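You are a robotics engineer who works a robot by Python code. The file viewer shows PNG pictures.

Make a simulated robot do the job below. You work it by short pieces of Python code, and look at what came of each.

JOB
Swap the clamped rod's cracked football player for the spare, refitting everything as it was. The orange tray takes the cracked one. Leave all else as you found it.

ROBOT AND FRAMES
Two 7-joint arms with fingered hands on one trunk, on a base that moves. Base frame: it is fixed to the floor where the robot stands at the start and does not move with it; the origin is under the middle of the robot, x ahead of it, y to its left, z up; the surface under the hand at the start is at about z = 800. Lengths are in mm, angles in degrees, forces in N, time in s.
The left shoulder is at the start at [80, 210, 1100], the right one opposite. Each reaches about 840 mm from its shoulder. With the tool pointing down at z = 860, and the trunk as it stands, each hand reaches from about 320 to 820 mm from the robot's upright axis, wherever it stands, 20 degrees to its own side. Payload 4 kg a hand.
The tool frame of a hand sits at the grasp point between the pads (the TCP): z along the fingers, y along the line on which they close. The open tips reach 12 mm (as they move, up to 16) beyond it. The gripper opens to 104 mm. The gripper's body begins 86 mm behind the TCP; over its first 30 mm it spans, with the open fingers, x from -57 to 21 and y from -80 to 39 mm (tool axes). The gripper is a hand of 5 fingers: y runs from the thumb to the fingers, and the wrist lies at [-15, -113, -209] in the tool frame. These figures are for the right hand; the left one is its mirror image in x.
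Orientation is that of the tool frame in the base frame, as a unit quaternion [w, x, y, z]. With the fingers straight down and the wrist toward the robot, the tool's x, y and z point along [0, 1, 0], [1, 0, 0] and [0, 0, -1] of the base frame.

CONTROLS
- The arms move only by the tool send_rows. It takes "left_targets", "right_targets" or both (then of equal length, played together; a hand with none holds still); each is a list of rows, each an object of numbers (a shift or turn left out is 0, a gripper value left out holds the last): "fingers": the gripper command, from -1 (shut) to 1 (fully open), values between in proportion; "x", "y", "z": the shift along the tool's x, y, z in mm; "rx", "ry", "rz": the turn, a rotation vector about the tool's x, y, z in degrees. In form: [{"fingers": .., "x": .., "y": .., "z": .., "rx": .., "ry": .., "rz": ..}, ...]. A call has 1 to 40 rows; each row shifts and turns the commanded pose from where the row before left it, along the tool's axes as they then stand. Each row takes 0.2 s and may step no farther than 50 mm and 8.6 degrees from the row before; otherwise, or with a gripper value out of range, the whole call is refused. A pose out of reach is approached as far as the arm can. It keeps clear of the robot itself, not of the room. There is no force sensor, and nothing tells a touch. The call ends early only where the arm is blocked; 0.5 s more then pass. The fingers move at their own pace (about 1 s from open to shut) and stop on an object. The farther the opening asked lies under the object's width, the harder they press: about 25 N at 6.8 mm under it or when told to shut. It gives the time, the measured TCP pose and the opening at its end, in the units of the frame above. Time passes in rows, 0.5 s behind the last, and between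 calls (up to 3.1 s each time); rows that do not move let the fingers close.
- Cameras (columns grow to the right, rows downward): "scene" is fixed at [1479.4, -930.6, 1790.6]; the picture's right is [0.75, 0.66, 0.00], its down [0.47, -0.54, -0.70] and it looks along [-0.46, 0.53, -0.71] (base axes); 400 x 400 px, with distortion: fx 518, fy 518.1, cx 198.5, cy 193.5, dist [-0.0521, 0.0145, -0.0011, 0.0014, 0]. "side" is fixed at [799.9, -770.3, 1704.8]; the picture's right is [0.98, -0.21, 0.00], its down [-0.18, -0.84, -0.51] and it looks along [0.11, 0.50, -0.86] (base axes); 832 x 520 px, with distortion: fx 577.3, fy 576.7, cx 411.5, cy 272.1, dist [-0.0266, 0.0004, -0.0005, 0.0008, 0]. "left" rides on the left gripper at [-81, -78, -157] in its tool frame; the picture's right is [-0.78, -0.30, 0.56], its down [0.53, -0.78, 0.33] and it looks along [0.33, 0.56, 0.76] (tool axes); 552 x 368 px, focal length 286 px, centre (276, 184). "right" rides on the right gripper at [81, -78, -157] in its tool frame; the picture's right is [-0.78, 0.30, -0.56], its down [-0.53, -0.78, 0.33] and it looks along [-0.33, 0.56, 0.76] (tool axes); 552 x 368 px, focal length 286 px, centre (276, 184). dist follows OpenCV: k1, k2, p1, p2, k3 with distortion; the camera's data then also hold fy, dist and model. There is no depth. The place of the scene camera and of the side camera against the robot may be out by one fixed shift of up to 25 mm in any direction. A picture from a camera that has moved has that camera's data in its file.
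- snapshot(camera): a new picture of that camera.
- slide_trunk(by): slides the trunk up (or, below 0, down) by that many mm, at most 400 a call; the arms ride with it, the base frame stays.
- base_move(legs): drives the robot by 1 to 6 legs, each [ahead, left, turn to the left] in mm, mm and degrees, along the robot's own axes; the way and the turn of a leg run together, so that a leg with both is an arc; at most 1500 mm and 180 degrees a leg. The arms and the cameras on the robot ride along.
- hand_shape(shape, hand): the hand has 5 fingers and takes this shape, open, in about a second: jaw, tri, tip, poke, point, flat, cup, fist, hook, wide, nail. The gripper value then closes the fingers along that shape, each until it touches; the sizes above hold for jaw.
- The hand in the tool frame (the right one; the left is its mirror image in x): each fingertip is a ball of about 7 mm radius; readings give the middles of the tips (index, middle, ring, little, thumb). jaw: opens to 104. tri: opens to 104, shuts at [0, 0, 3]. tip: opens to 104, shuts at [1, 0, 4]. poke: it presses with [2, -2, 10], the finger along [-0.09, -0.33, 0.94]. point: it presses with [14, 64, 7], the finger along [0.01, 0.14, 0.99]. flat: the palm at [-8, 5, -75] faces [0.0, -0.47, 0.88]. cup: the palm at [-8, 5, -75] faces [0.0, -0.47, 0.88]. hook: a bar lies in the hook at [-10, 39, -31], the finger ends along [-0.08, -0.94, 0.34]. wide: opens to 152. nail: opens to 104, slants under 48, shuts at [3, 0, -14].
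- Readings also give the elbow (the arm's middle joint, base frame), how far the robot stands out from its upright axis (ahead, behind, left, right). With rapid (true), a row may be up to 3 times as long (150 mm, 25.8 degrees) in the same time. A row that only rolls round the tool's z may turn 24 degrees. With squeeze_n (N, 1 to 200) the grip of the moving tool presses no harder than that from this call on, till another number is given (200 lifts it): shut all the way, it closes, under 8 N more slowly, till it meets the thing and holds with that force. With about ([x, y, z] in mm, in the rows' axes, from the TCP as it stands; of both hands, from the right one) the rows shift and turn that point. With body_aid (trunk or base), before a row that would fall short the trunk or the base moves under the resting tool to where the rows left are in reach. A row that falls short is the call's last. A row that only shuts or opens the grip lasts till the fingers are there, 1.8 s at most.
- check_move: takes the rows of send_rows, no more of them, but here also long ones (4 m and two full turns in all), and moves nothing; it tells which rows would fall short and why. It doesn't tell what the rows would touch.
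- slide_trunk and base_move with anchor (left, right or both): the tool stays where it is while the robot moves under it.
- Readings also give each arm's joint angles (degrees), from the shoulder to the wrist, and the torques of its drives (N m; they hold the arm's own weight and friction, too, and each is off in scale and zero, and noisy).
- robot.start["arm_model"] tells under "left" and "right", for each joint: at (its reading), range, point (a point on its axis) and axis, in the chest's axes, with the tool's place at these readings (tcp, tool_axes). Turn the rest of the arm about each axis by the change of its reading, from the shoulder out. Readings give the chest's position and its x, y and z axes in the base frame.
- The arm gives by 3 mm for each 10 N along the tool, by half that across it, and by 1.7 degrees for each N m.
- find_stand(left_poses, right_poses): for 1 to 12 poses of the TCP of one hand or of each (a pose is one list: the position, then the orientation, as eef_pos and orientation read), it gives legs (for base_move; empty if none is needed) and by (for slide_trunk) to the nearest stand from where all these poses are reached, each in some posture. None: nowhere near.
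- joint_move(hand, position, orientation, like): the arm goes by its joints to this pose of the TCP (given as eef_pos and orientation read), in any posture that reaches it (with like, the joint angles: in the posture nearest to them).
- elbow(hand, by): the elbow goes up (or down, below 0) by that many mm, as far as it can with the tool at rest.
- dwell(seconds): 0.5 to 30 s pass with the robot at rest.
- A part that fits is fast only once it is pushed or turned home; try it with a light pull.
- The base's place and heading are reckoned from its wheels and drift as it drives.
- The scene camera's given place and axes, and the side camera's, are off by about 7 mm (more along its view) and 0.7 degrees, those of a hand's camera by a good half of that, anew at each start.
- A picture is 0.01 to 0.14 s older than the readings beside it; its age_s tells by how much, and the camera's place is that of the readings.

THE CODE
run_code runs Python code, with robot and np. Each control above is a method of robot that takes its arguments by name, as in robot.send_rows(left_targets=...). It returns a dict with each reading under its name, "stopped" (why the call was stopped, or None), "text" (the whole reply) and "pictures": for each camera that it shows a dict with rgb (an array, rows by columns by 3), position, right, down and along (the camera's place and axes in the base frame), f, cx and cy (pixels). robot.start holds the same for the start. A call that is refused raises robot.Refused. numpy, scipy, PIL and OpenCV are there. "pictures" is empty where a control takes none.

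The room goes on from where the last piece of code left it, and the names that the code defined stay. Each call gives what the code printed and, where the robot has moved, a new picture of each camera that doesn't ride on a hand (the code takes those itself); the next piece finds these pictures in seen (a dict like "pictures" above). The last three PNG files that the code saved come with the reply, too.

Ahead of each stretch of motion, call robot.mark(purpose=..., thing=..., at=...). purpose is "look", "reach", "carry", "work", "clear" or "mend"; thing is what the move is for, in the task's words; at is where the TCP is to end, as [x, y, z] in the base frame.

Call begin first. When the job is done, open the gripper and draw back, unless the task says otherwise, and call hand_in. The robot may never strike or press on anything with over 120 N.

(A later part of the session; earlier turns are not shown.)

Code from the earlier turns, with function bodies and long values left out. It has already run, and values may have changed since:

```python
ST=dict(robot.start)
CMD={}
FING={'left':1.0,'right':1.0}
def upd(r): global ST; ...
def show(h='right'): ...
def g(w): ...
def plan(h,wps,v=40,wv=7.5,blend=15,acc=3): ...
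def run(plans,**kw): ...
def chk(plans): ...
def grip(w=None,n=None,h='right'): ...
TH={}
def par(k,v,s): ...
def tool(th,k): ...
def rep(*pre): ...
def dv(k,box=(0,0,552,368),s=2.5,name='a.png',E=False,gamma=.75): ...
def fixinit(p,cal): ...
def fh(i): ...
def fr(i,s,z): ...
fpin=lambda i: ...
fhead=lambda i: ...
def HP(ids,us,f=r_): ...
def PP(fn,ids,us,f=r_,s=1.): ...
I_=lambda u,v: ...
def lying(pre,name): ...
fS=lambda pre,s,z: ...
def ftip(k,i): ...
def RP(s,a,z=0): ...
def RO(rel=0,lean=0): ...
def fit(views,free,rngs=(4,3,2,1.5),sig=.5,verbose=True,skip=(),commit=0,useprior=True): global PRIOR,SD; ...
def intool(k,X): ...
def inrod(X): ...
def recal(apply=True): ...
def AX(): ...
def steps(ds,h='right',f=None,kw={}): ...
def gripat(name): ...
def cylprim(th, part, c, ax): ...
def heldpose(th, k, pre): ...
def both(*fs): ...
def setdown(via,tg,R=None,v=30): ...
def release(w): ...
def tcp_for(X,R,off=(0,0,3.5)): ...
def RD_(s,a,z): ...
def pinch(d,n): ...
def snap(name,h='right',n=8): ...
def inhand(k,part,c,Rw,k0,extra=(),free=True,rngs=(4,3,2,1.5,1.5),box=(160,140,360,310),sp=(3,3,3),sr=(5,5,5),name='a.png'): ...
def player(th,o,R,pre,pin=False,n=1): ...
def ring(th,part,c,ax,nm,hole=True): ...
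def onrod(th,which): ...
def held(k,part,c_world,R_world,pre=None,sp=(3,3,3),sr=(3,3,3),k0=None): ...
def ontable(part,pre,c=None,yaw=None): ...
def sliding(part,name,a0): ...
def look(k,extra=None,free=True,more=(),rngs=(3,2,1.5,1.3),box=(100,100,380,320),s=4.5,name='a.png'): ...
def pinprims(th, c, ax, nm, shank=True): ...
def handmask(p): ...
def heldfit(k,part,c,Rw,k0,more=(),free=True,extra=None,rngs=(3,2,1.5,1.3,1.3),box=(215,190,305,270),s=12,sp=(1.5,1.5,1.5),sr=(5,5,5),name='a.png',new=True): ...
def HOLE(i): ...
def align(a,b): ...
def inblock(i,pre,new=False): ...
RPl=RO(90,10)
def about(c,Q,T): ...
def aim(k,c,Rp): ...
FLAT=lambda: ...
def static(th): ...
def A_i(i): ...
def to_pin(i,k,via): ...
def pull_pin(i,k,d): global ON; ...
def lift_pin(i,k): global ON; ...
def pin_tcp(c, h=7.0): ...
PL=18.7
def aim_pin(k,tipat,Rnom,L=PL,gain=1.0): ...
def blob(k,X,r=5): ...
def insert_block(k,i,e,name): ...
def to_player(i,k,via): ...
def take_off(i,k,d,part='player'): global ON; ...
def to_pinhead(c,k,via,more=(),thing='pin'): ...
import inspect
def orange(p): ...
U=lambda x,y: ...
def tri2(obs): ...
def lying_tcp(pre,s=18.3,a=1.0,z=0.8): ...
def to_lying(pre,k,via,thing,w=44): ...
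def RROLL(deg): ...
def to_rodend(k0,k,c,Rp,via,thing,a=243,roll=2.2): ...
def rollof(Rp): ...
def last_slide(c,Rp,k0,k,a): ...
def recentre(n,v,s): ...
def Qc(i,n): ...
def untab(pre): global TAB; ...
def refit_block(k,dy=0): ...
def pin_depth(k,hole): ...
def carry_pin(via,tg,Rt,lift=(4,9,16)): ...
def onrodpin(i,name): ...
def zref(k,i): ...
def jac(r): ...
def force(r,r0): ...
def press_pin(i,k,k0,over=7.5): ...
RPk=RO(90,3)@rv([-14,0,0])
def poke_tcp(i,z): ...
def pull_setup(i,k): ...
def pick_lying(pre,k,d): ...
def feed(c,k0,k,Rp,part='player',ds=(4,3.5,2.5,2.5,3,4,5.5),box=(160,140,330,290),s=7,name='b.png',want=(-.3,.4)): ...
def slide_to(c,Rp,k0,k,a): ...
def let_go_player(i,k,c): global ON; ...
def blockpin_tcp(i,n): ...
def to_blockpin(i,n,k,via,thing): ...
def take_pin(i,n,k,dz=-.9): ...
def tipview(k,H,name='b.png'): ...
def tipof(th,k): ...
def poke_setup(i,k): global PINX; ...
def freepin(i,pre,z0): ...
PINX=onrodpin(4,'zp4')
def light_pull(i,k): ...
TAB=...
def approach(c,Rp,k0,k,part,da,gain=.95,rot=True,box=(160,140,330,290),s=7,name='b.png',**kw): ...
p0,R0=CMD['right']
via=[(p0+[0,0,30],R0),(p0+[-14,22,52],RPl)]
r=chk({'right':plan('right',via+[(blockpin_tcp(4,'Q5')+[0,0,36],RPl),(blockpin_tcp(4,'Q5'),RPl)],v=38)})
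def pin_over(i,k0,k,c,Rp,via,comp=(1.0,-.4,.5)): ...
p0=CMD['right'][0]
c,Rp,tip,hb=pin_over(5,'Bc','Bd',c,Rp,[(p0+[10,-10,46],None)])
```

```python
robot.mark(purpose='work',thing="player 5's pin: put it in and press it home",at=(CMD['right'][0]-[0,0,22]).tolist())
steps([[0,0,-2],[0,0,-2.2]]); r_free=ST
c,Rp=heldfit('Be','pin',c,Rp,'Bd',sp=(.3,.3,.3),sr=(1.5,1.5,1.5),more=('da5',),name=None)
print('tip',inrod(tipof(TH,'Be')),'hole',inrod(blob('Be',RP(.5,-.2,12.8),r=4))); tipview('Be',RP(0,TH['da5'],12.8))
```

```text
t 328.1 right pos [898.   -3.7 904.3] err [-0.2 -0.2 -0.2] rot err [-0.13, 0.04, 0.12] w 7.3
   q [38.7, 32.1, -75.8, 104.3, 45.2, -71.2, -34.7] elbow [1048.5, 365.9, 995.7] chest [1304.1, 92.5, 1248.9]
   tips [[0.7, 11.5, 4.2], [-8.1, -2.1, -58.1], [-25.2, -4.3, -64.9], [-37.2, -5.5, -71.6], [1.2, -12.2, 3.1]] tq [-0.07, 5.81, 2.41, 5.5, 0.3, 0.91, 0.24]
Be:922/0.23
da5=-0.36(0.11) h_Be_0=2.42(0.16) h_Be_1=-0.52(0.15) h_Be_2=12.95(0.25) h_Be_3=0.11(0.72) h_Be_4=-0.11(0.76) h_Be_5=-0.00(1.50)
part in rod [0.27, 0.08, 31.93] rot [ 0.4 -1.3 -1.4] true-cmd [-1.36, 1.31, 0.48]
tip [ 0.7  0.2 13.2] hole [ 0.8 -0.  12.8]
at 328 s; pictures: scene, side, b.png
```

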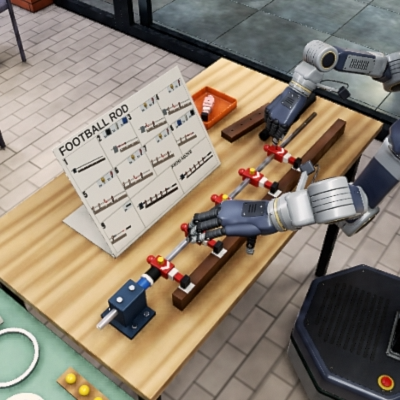

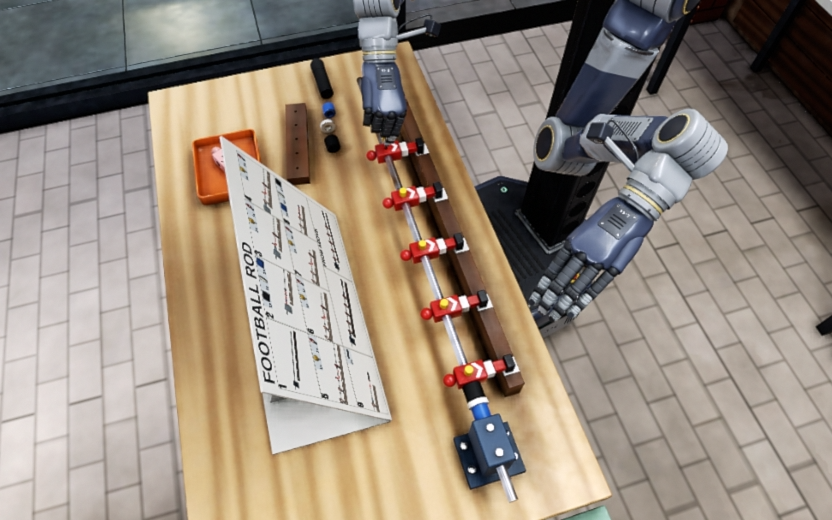

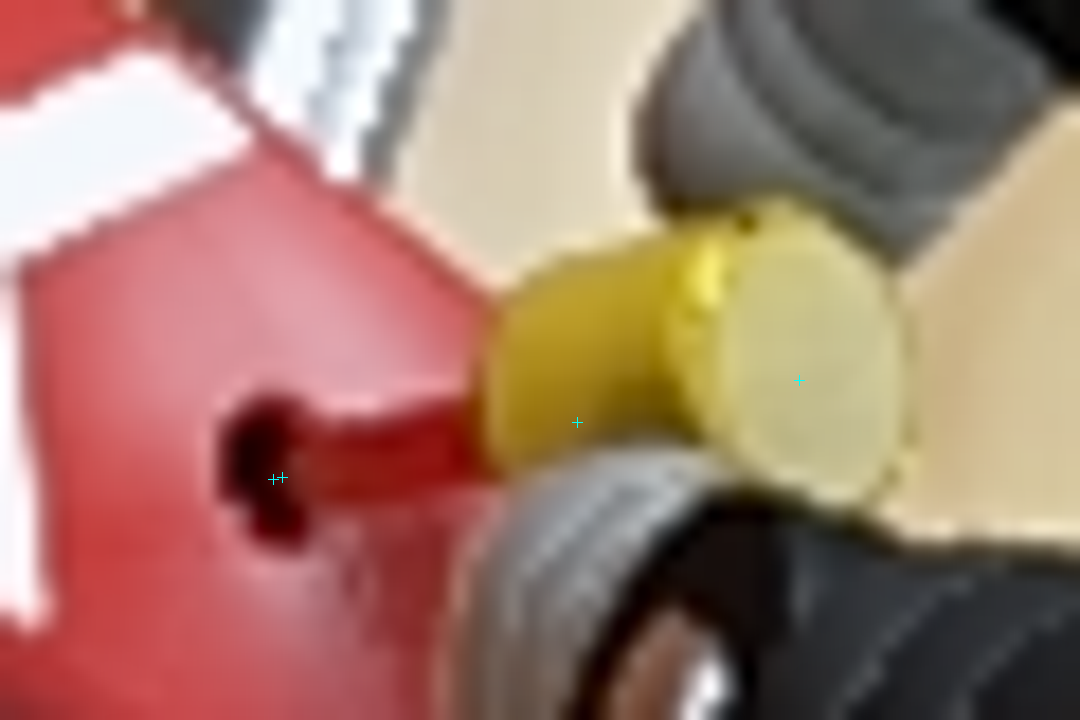

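```python
steps([RD_(0,-.3,-1.2),[0,0,-1.5],[0,0,-1.6]]); F=force(ST,r_free)
c,Rp=heldfit('Bf','pin',c,Rp,'Be',sp=(.5,.5,.5),sr=(2,2,2),more=('da5',),name='b.png'); tp=inrod(tipof(TH,'Bf')); print('tip',tp)
if F[2]<3.5 and tp[2]<11:
    steps([[0,0,-1.8],[0,0,-2],[0,0,-2.2],[0,0,-2.2],[0,0,-2]]); F=force(ST,r_free)
    c,Rp=heldfit('Bg','pin',c,Rp,'Bf',sp=(1,1,1),sr=(3,3,3),more=('da5',),free=False); print('tip',inrod(tipof(TH,'Bg')))
```

```text
t 329.2 right pos [897.9  -4.6 900.3] err [-0.3 -0.8  0.1] rot err [-0.13, 0.04, 0.12] w 9.6
   q [38.9, 31.5, -76.2, 103.8, 44.7, -70.6, -35.1] elbow [1049.2, 359.5, 990.7] chest [1304.1, 92.5, 1248.9]
   tips [[0.7, 11.5, 4.2], [-8.1, -2.1, -58.1], [-25.2, -4.3, -64.9], [-37.2, -5.5, -71.6], [-0.5, -13.3, 2.2]] tq [0.07, 5.52, 2.54, 4.89, 0.17, 0.92, 0.16]
force on hand (s,a,z) [0.8 0.6 1.7]
Bf:910/0.25
da5=-0.27(0.10) h_Bf_0=1.96(0.23) h_Bf_1=-0.87(0.23) h_Bf_2=12.91(0.41) h_Bf_3=1.10(0.80) h_Bf_4=-0.06(0.82) h_Bf_5=0.00(2.00)
part in rod [0.61, -0.59, 27.39] rot [ 1.5 -1.4 -1.3] true-cmd [-0.59, 0.6, 0.13]
tip [ 1.1 -0.1  8.7]
t 330.6 right pos [898.4  -4.1 891.1] err [ 0.2 -0.3  1.1] rot err [-0.25, 0.15, 0.02] w 9.2
   q [40.0, 30.2, -77.2, 103.0, 44.0, -69.5, -36.5] elbow [1056.9, 363.0, 986.7] chest [1304.4, 92.5, 1248.9]
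   tips [[1.2, 10.8, 4.3], [-8.1, -2.1, -58.1], [-25.2, -4.3, -64.9], [-37.2, -5.5, -71.6], [0.2, -11.8, 1.9]] tq [-0.48, 4.95, 1.48, 4.15, 0.22, 0.43, 0.25]
force on hand (s,a,z) [-0.3  0.6  4.6]
Bg:864/0.26
da5=-0.41(0.11) h_Bg_0=1.35(0.39) h_Bg_1=-0.38(0.43) h_Bg_2=12.21(0.74) h_Bg_3=0.44(1.34) h_Bg_4=1.24(1.05) h_Bg_5=-0.00(3.00)
part in rod [0.53, -0.71, 19.25] rot [ 1.9 -0.1 -1.4] true-cmd [-0.18, 0.95, 1.37]
tip [ 0.6 -0.1  0.6]
at 331 s; pictures: scene, side, b.png, a.png
```

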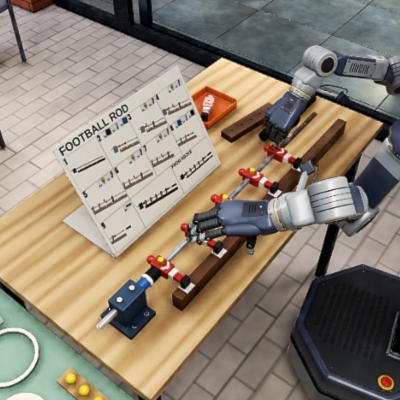

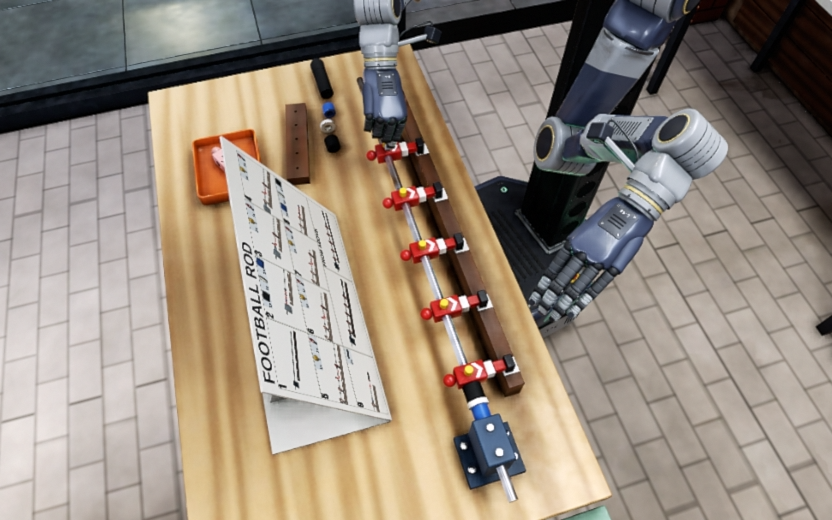

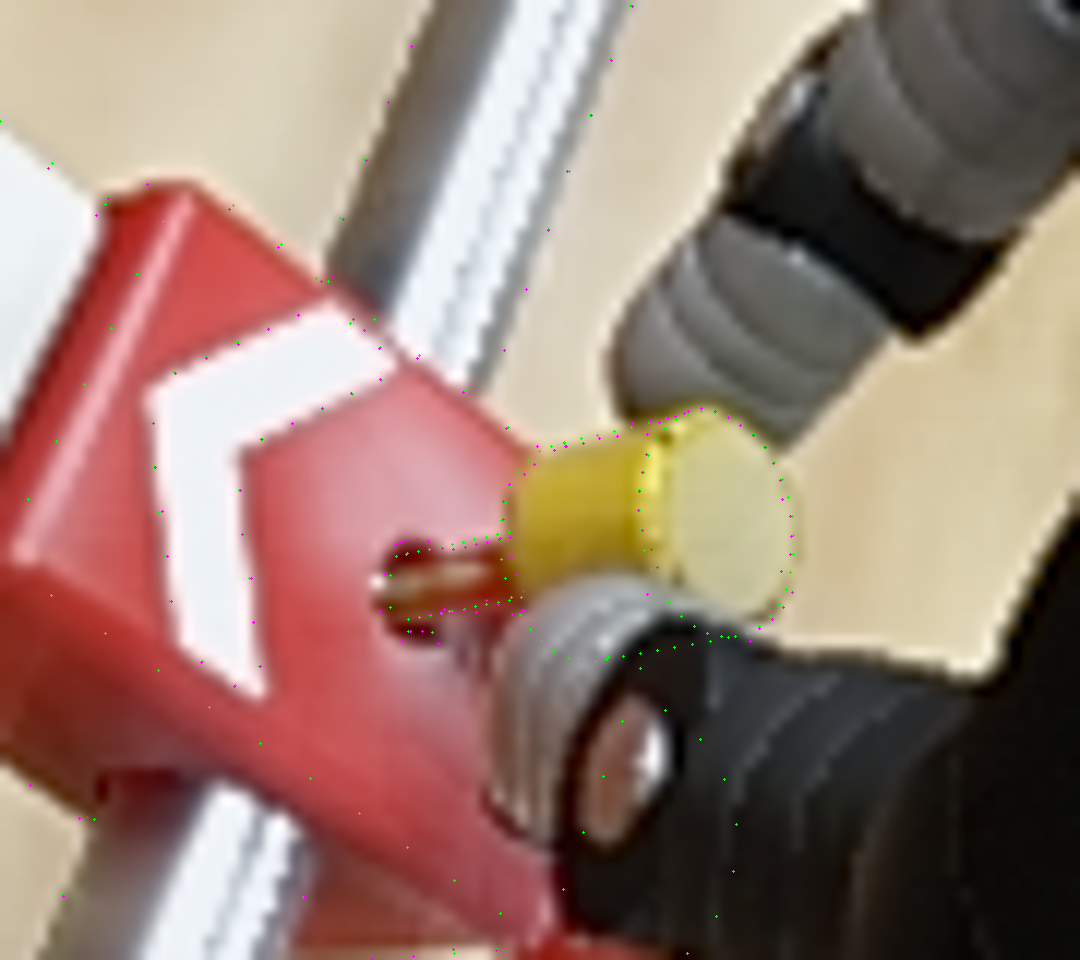

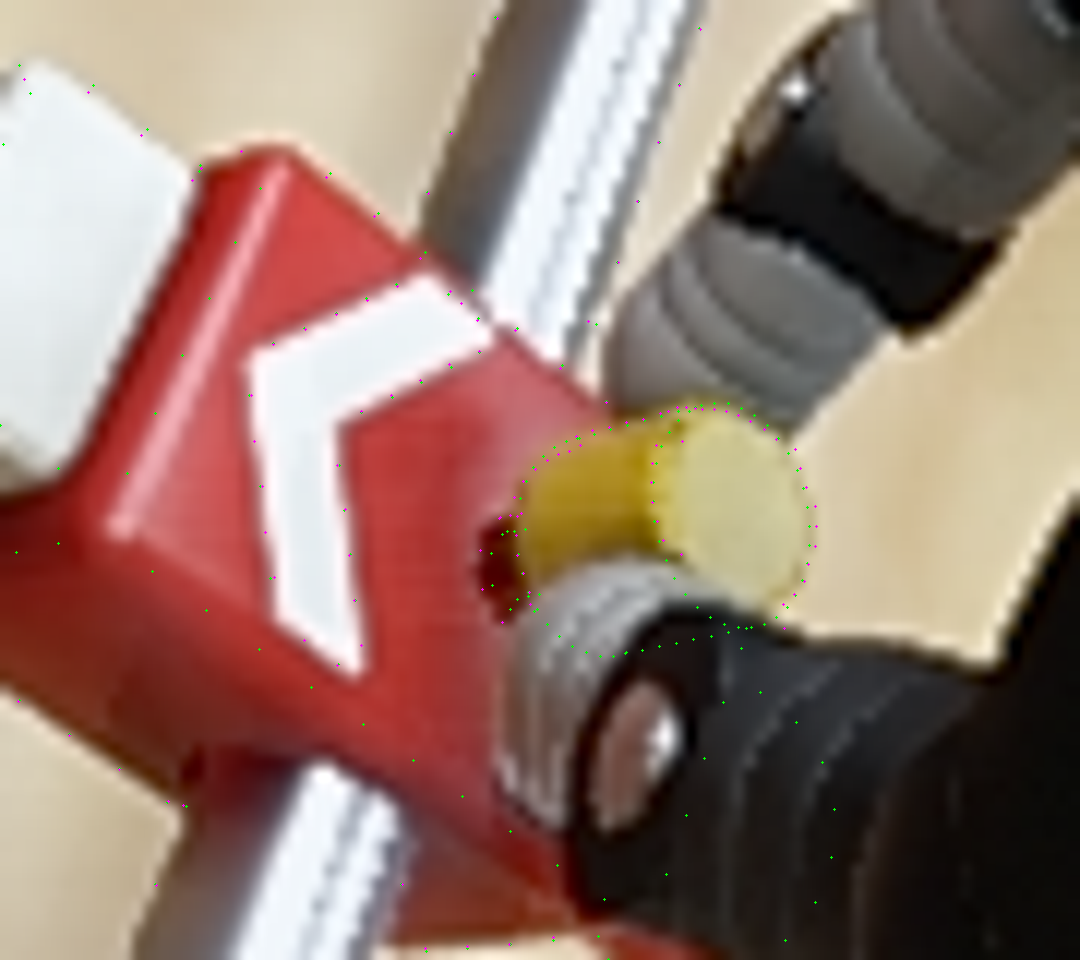

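```python
steps([RD_(-.4,.2,-1.2),RD_(-.2,0,-2),[0,0,-2],[0,0,-1.8],[0,0,-1.5],[0,0,-1.2]],f=-1.,kw={'squeeze_n':25}); F=force(ST,r_free)
c,Rp=heldfit('Bh','pin',c,Rp,'Bg',sp=(1,1,1.5),sr=(4,4,4),more=('da5',),free=False)
```

```text
t 332.4 right pos [897.6  -3.8 884.1] err [ 0.  -0.2  3.8] rot err [-0.28, 0.37, -0.22] w 7.7
   q [40.5, 29.4, -77.7, 102.3, 43.4, -68.5, -37.4] elbow [1061.1, 363.6, 985.1] chest [1305.7, 94.3, 1249.7]
   tips [[1.2, 10.8, 4.3], [-8.1, -2.1, -58.1], [-25.2, -4.3, -64.9], [-37.2, -5.5, -71.6], [0.5, -11.3, 2.6]] tq [-1.14, 4.11, -0.59, 1.08, -0.36, -0.83, 0.26]
force on hand (s,a,z) [-0.6  0.1 14.1]
Bh:834/0.23
da5=-0.30(0.11) h_Bh_0=1.19(0.47) h_Bh_1=0.16(0.53) h_Bh_2=11.21(0.91) h_Bh_3=-4.39(1.32) h_Bh_4=-1.00(1.11) h_Bh_5=0.02(4.00)
part in rod [0.07, -1.0, 14.3] rot [-2.6 -0.8 -1.5] true-cmd [-0.0, 0.98, 5.09]
at 332 s; pictures: scene, side, a.png
```

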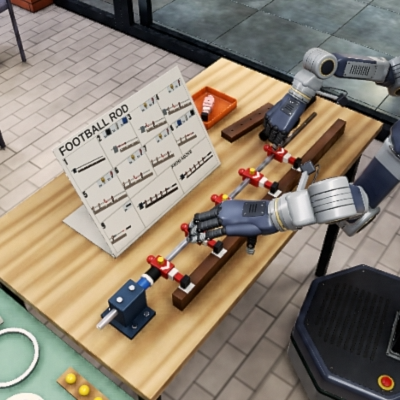

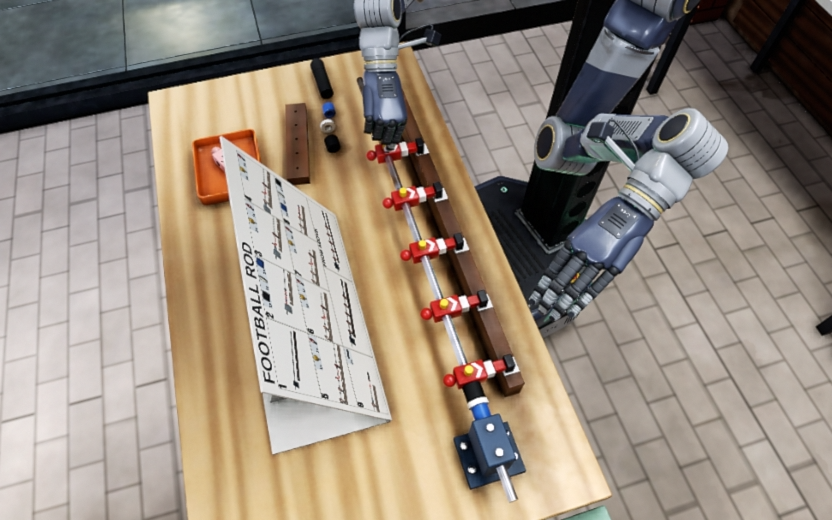

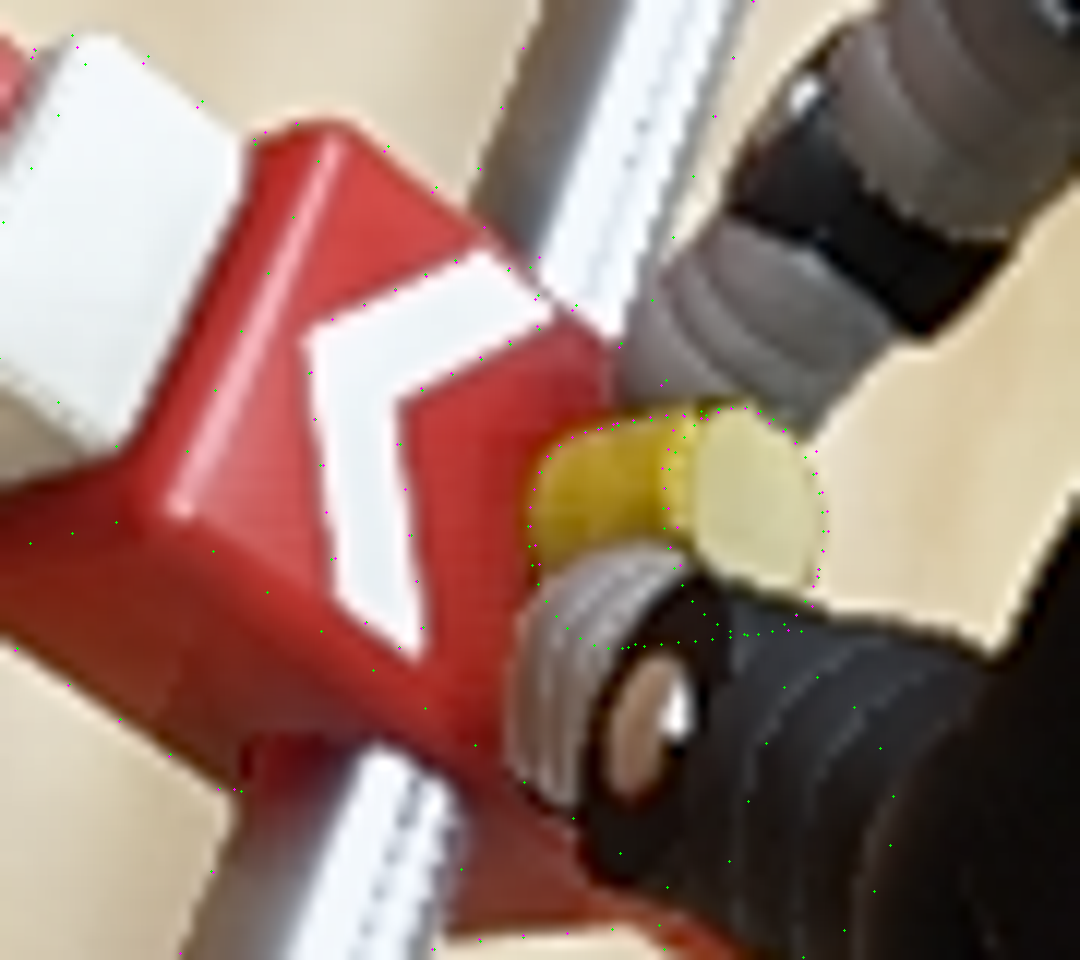

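```python
def poke_setup(i,k,ease=4.5):
    global PINX
    p0,R0=CMD['right']; p0=p0+[0,0,ease]; up=poke_tcp(i,27+20)+RD_(.8,0,0)
    robot.mark(purpose='work',thing="player %d's pin: press it home"%i,at=poke_tcp(i,25).tolist())
    pre=[(p0,R0,None),(p0,R0,g(13)),(p0,R0,g(24))]; f0=FING['right']; c0=CMD['right']; FING['right']=g(24); CMD['right']=[p0,R0]
    pl=plan('right',[(p0+[0,0,14],R0),(up,RPk)],v=14); FING['right']=f0; CMD['right']=c0
    run({'right':pre+pl}); show()
    PINX=onrodpin(i,'zp%d'%i); TAB.append(PINX); TH['zp%d'%i]=14.5
    look(k+'a',more=('zp%d'%i,'da%d'%i,'dy%d'%i),rngs=(3,2,1.5,1.3),box=(180,150,340,290),s=7,name='b.png')
    upd(robot.hand_shape(shape='poke',hand='right')); FING['right']=1.0; show()
    look(k+'b',more=('zp%d'%i,),box=(180,150,340,290),s=7); t,R=tool(TH,k+'b'); e=inrod(t+R@[2,3.8,4.0]); print('index',e); return e
e=poke_setup(5,'Bi')
```

```text
t 335.5 right pos [895.   -1.6 915.2] err [-0.8  0.3 -2. ] rot err [0.01, 0.18, -0.19] w 24.4
   q [46.1, 29.1, -72.8, 100.5, 62.9, -68.5, -47.1] elbow [1073.6, 370.0, 985.9] chest [1303.7, 93.0, 1250.2]
   tips [[-0.1, 19.3, 4.5], [-9.7, -3.7, -46.9], [-25.1, -7.7, -56.4], [-37.0, -8.5, -61.9], [-0.7, -20.1, 2.2]] tq [-0.07, 5.68, 2.23, 5.54, 0.67, 0.89, 0.22]
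Bia:1093/0.28
Bia pinch in rod [-1.14, 1.21, 52.38] true-cmd [-0.29, 1.75, -1.51] [0.03, 0.17, -0.2]
da5=-0.60(0.11) dy5=-1.66(0.15) zp5=14.16(0.17)
t 337.1 right pos [894.9  -1.5 915.1] err [-0.9  0.4 -2.1] rot err [0.01, 0.18, -0.19] w 0.0
   q [46.2, 29.1, -72.8, 100.5, 62.9, -68.5, -47.1] elbow [1073.6, 370.0, 985.9] chest [1303.6, 93.0, 1250.2]
   tips [[1.4, 2.9, 3.5], [-8.8, -2.8, -44.4], [-25.4, -6.9, -48.4], [-38.6, -9.2, -54.2], [13.3, 1.1, -35.7]] tq [-0.45, 5.42, 2.52, 5.83, 0.63, 0.72, 0.22]
Bib:1119/0.28
Bib pinch in rod [-1.22, 1.27, 52.28] true-cmd [-0.37, 1.81, -1.61] [0.02, 0.16, -0.25]
zp5=14.41(0.16)
index [ 0.8 -2.5 52.6]
at 337 s; pictures: scene, side, b.png, a.png
```

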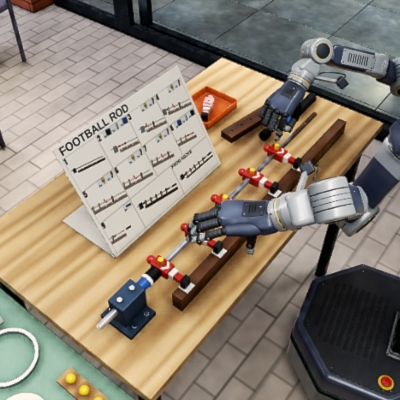

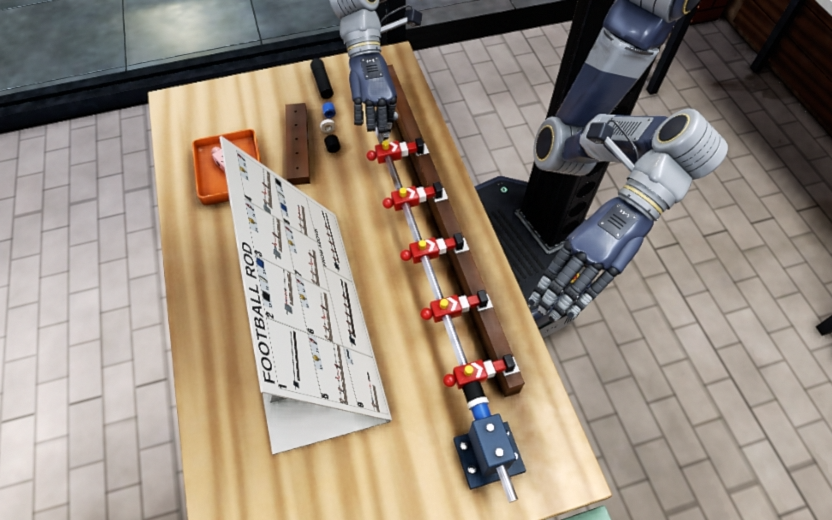

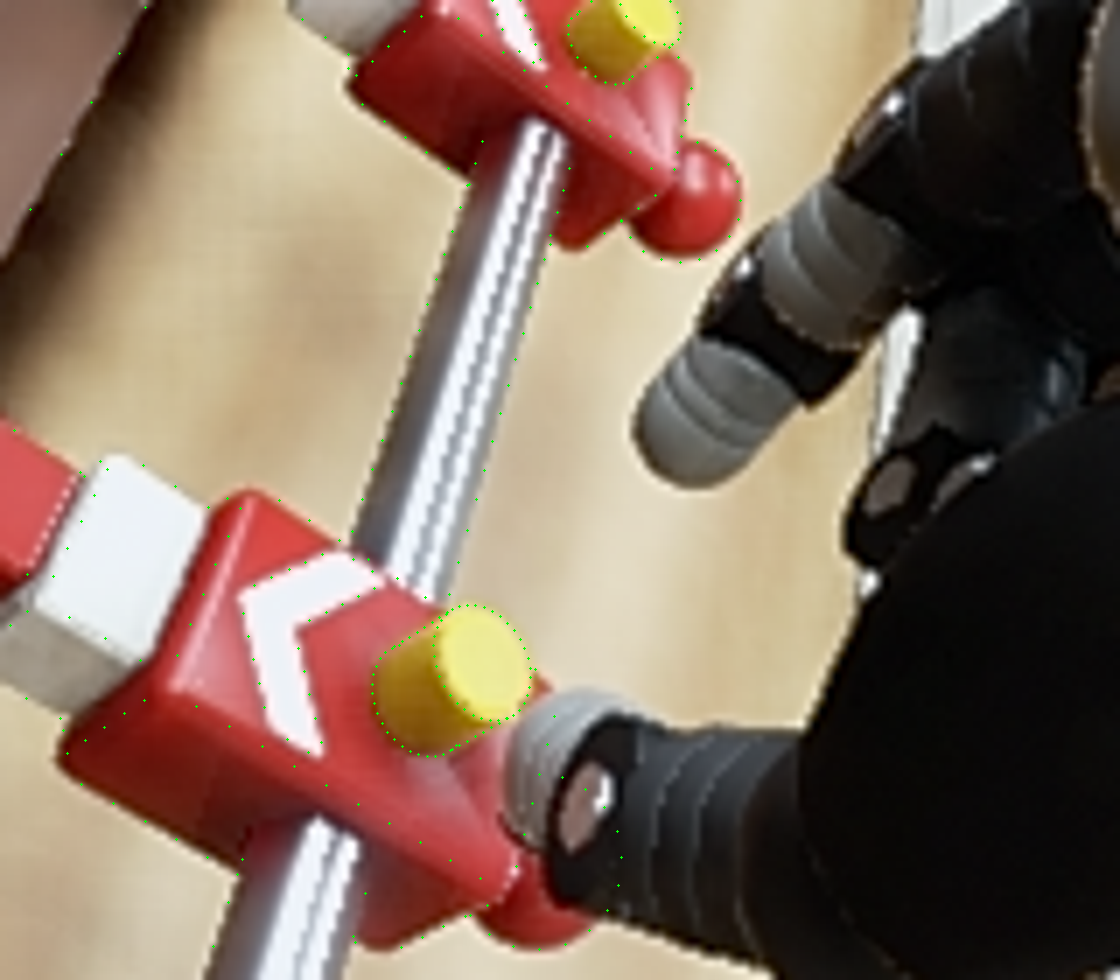

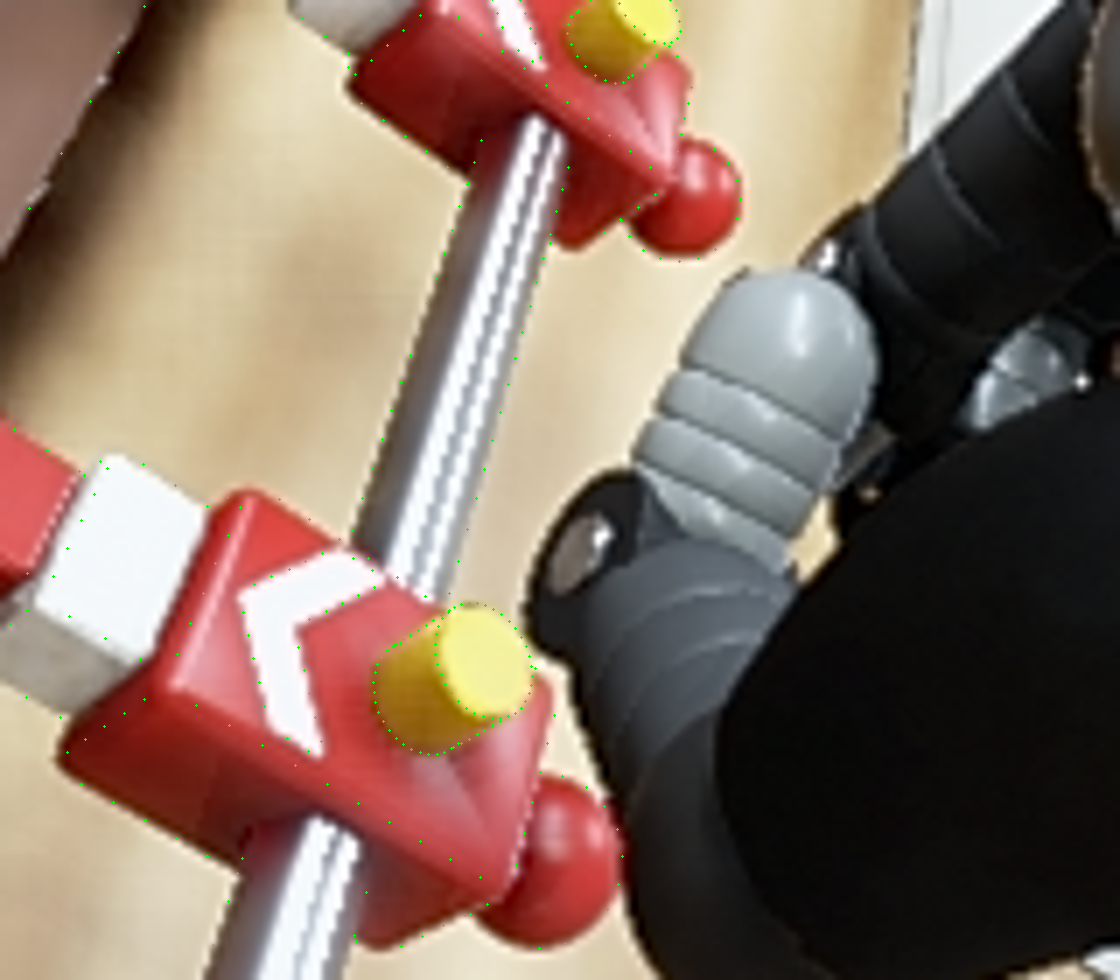

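```python
r_free=ST
steps([RD_(-.5,0,-4),RD_(-.4,0,-7),[0,0,-5.5],[0,0,-3.5],RD_(0,.3,-2.5),RD_(0,.3,-2.4),RD_(0,.3,-2.2),RD_(0,.2,-1.9)]); force(ST,r_free)
look('Bj',free=False,more=('zp5',),box=(215,190,305,270),s=12)
```

```text
t 338.9 right pos [895.2  -1.4 894.9] err [ 0.3 -0.5  6.7] rot err [-0.8, 0.27, -0.3] w 0.0
   q [48.0, 26.2, -74.0, 97.9, 62.7, -66.8, -51.7] elbow [1088.2, 367.7, 977.7] chest [1305.4, 94.2, 1249.9]
   tips [[1.3, 0.8, 3.3], [-9.4, -4.1, -46.7], [-25.7, -6.7, -54.9], [-37.0, -8.3, -61.8], [6.5, -3.6, -41.2]] tq [0.41, 3.55, -0.94, -0.73, -1.48, -1.1, -0.05]
force on hand (s,a,z) [ 0.3  0.4 18.9]
Bj:1073/0.29
Bj pinch in rod [-1.24, 1.08, 32.62] true-cmd [0.52, 0.55, 7.72] [-0.7, 0.22, -0.28]
zp5=12.42(0.15)
at 339 s; pictures: scene, side, a.png
```

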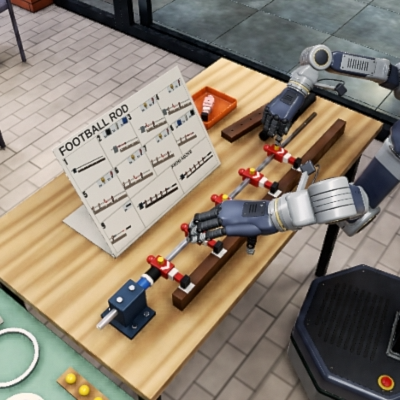

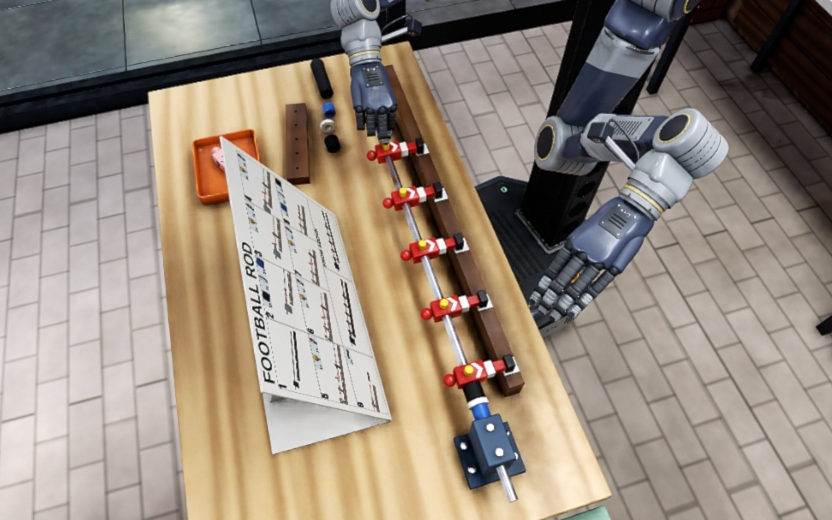

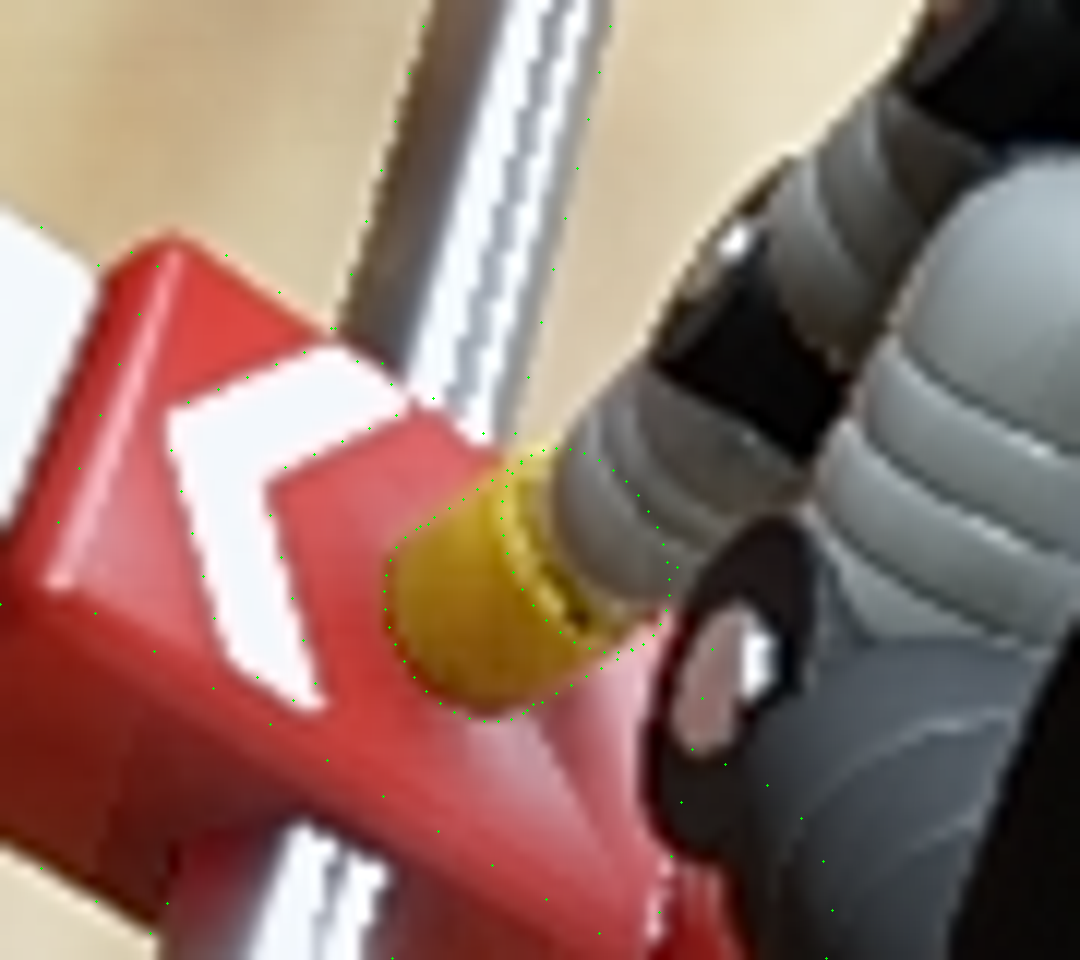

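```python
exec(inspect.getsource(pull_setup).replace("pin_tcp(c,8.8)+RD_(0,-.8,0)","pin_tcp(c,9.6)+RD_(.5,-1.2,0)"))
def light_pull(i,k):
    grip(None,3); look(k+'a',free=False,more=('zp%d'%i,),name=None); r0=ST
    steps([[0,0,1.0],[0,0,1.2],[0,0,1.3],[0,0,1.3]]); force(ST,r0)
    look(k+'b',free=False,more=('zp%d'%i,),box=(215,190,305,270),s=12,name='b.png')
pull_setup(5,'Bk')
if TH['zp5']<13.1: light_pull(5,'Bl')
```

```text
t 340.2 right pos [897.3  -3.6 906.4] err [ 0.1 -0.5 -2.2] rot err [-0.05, 0.15, -0.5] w 0.0
   q [40.6, 30.9, -75.6, 104.5, 47.3, -70.5, -37.0] elbow [1056.6, 366.2, 988.9] chest [1303.4, 92.7, 1249.4]
   tips [[2.7, -0.3, 3.4], [-9.4, -4.1, -46.7], [-25.7, -6.7, -54.9], [-37.0, -8.3, -61.8], [6.5, -3.6, -41.2]] tq [-0.43, 6.37, 2.37, 5.51, 0.31, 0.77, 0.31]
t 343.1 right pos [898.2  -3.3 883.7] err [ 1.1 -0.2 -1.9] rot err [-0.15, 0.03, -0.38] w 23.7
   q [42.9, 28.9, -78.5, 101.9, 46.5, -67.2, -39.9] elbow [1065.3, 368.2, 985.5] chest [1303.5, 92.8, 1249.0]
   tips [[0.7, 12.1, 2.2], [-8.8, -4.7, -49.0], [-25.2, -7.0, -57.4], [-36.5, -7.7, -63.3], [1.3, -14.0, 0.4]] tq [-0.14, 4.97, 2.45, 5.64, 0.4, 0.93, 0.24]
Bk:836/0.25
Bk pinch in rod [0.29, -0.37, 20.94] true-cmd [0.23, 0.72, -1.32] [-0.05, -0.01, -0.4]
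zp5=13.07(0.20)
t 344.2 right pos [897.7  -4.  884.1] err [ 0.6 -0.9 -1.5] rot err [-0.27, 0.03, -0.48] w 8.3
   q [42.8, 29.0, -78.4, 102.0, 46.6, -67.3, -39.8] elbow [1065.3, 368.2, 985.5] chest [1303.7, 92.9, 1249.1]
   tips [[1.0, 11.9, 5.6], [-8.5, -3.7, -47.0], [-25.6, -6.9, -55.5], [-36.9, -8.0, -62.9], [-0.2, -14.6, 3.3]] tq [-0.53, 5.64, 2.09, 4.82, 0.21, 0.66, 0.25]
Bla:831/0.25
Bla pinch in rod [0.38, -0.46, 21.82] true-cmd [0.31, 0.62, -0.43] [-0.06, -0.02, -0.45]
zp5=13.37(0.19)
t 345.5 right pos [896.9  -3.2 887.2] err [-0.2 -0.1 -3.2] rot err [-0.16, 0.03, -0.49] w 10.3
   q [42.6, 29.3, -78.1, 102.5, 46.6, -67.8, -39.3] elbow [1064.0, 364.1, 983.8] chest [1303.1, 92.6, 1249.0]
   tips [[1.2, 11.8, 4.4], [-9.1, -2.8, -53.0], [-25.1, -6.3, -59.7], [-36.7, -6.7, -66.4], [0.1, -13.1, 2.2]] tq [-0.84, 6.37, 3.01, 6.27, 0.56, 1.08, 0.23]
force on hand (s,a,z) [-0.4 -0.3 -4.6]
Blb:830/0.26
Blb pinch in rod [0.4, -0.4, 25.28] true-cmd [0.33, 0.68, -1.77] [-0.02, -0.02, -0.47]
zp5=14.03(0.22)
at 345 s; pictures: scene, side, a.png, b.png
```

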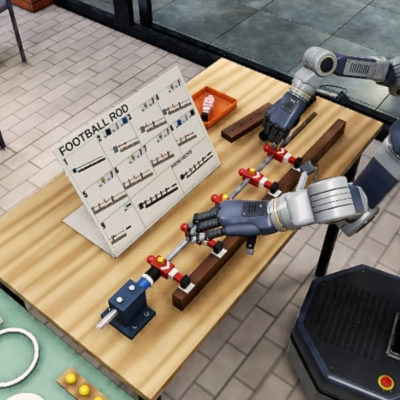

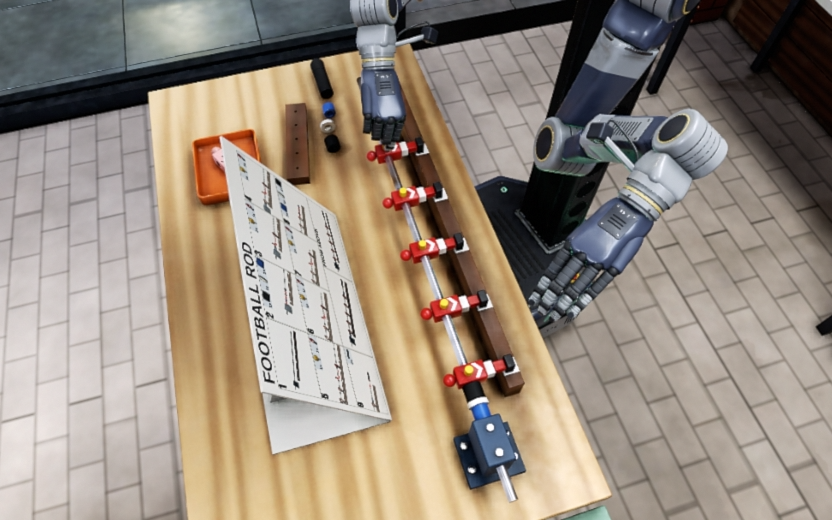

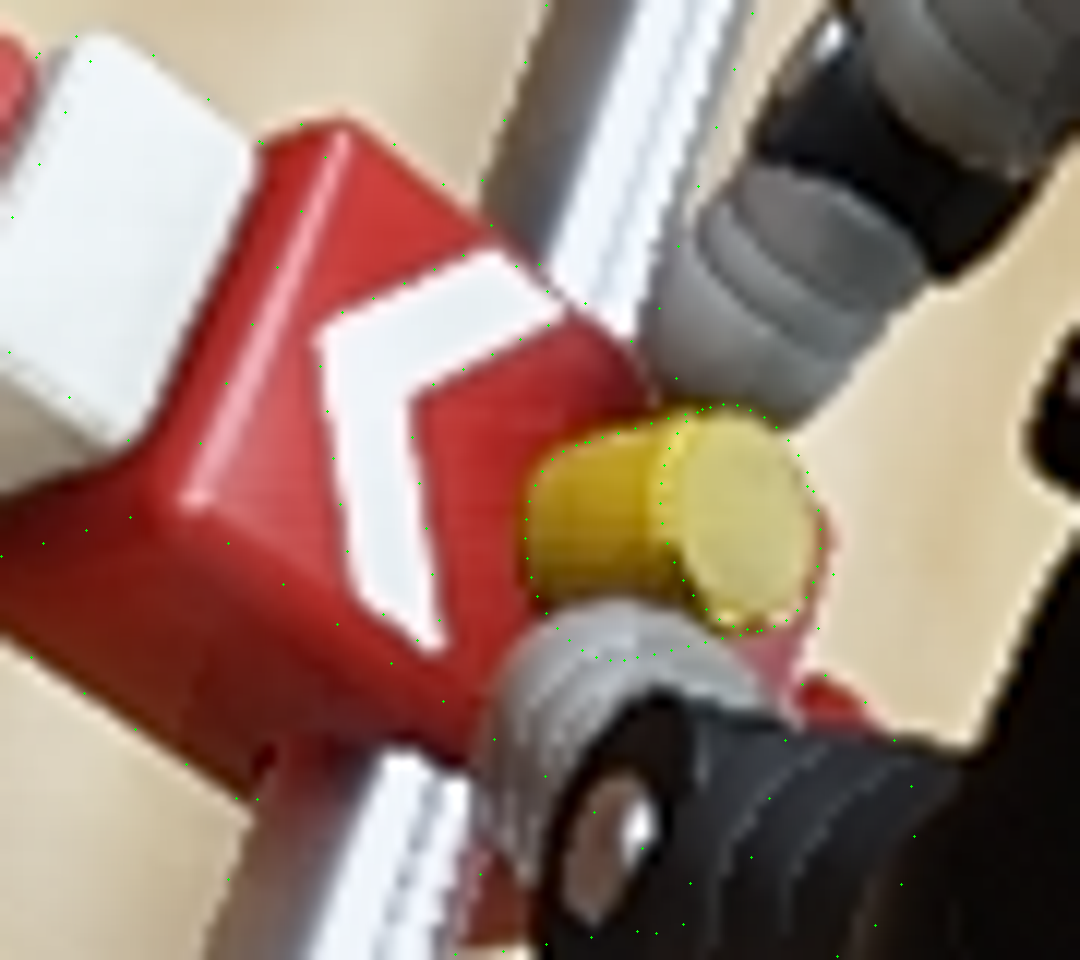

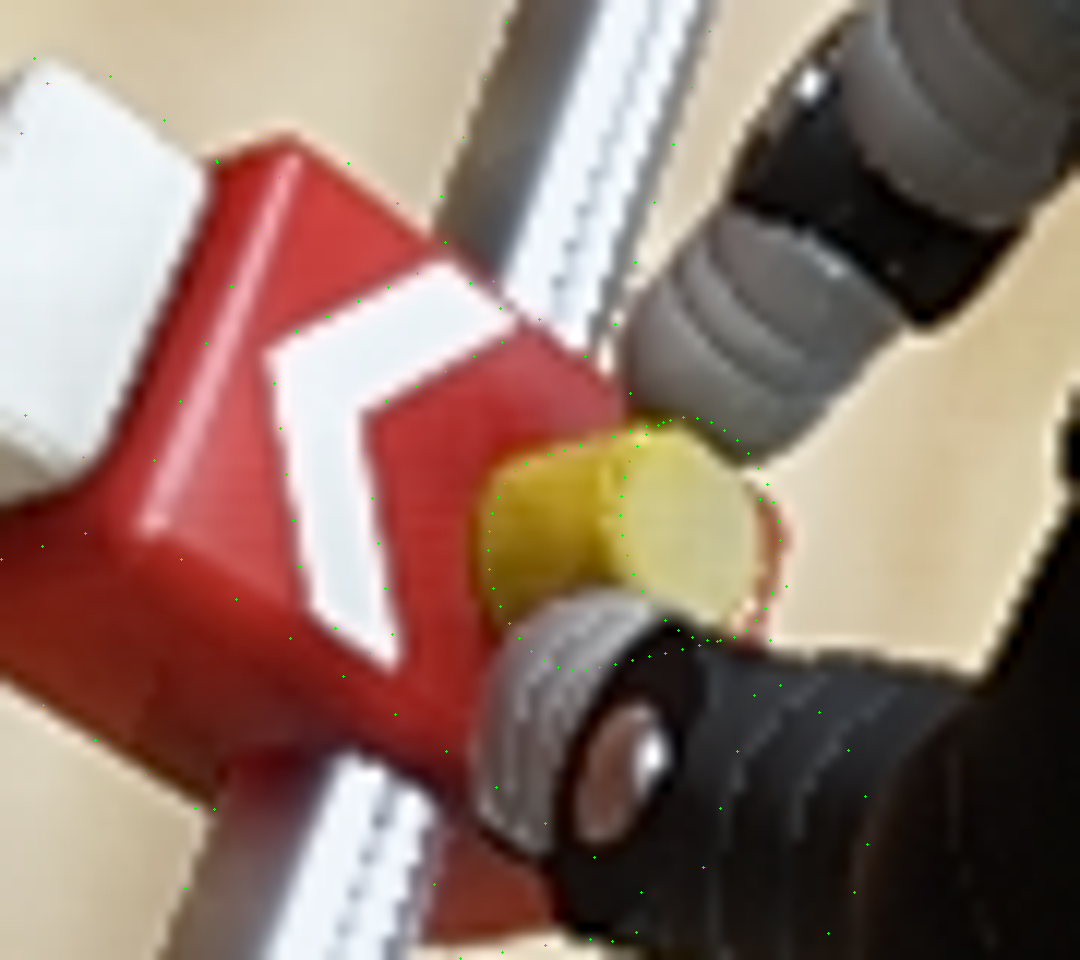

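```python
TH['zp5']=12.3; fit(['Blb'],['zp5'],rngs=(1.2,1.2)); rep('zp5')
robot.mark(purpose='clear',thing="player 5's pin",at=(CMD['right'][0]+[0,0,30]).tolist())
p0,R0=CMD['right']
run({'right':[(p0,R0,g(20)),(p0+[0,0,2],R0,g(30))]},squeeze_n=12); show()
TH['zp5']=12.5; look('Bm',more=('zp5','da5','dy5'),box=(215,190,305,270),s=12,rngs=(1.5,1.3,1.2))
```

```text
Blb:829/0.26
zp5=12.31(0.17)
t 347.3 right pos [896.4  -3.  890.1] err [-0.8  0.1 -2.3] rot err [-0.15, 0.03, -0.38] w 28.1
   q [42.2, 29.7, -77.7, 102.6, 46.9, -68.1, -39.0] elbow [1061.9, 368.4, 986.8] chest [1303.5, 92.8, 1249.0]
   tips [[-0.6, 21.1, 3.8], [-7.3, -3.6, -48.1], [-25.1, -7.6, -55.3], [-36.4, -8.4, -62.3], [0.3, -23.4, 2.2]] tq [-1.04, 6.12, 2.43, 5.98, 0.38, 0.8, 0.24]
Bm:902/0.25
Bm pinch in rod [-0.09, -0.38, 27.57] true-cmd [-0.16, 0.7, -1.48] [-0.07, -0.03, -0.39]
da5=-0.71(0.11) dy5=-0.10(0.13) zp5=12.36(0.14)
at 347 s; pictures: scene, side, a.png
```

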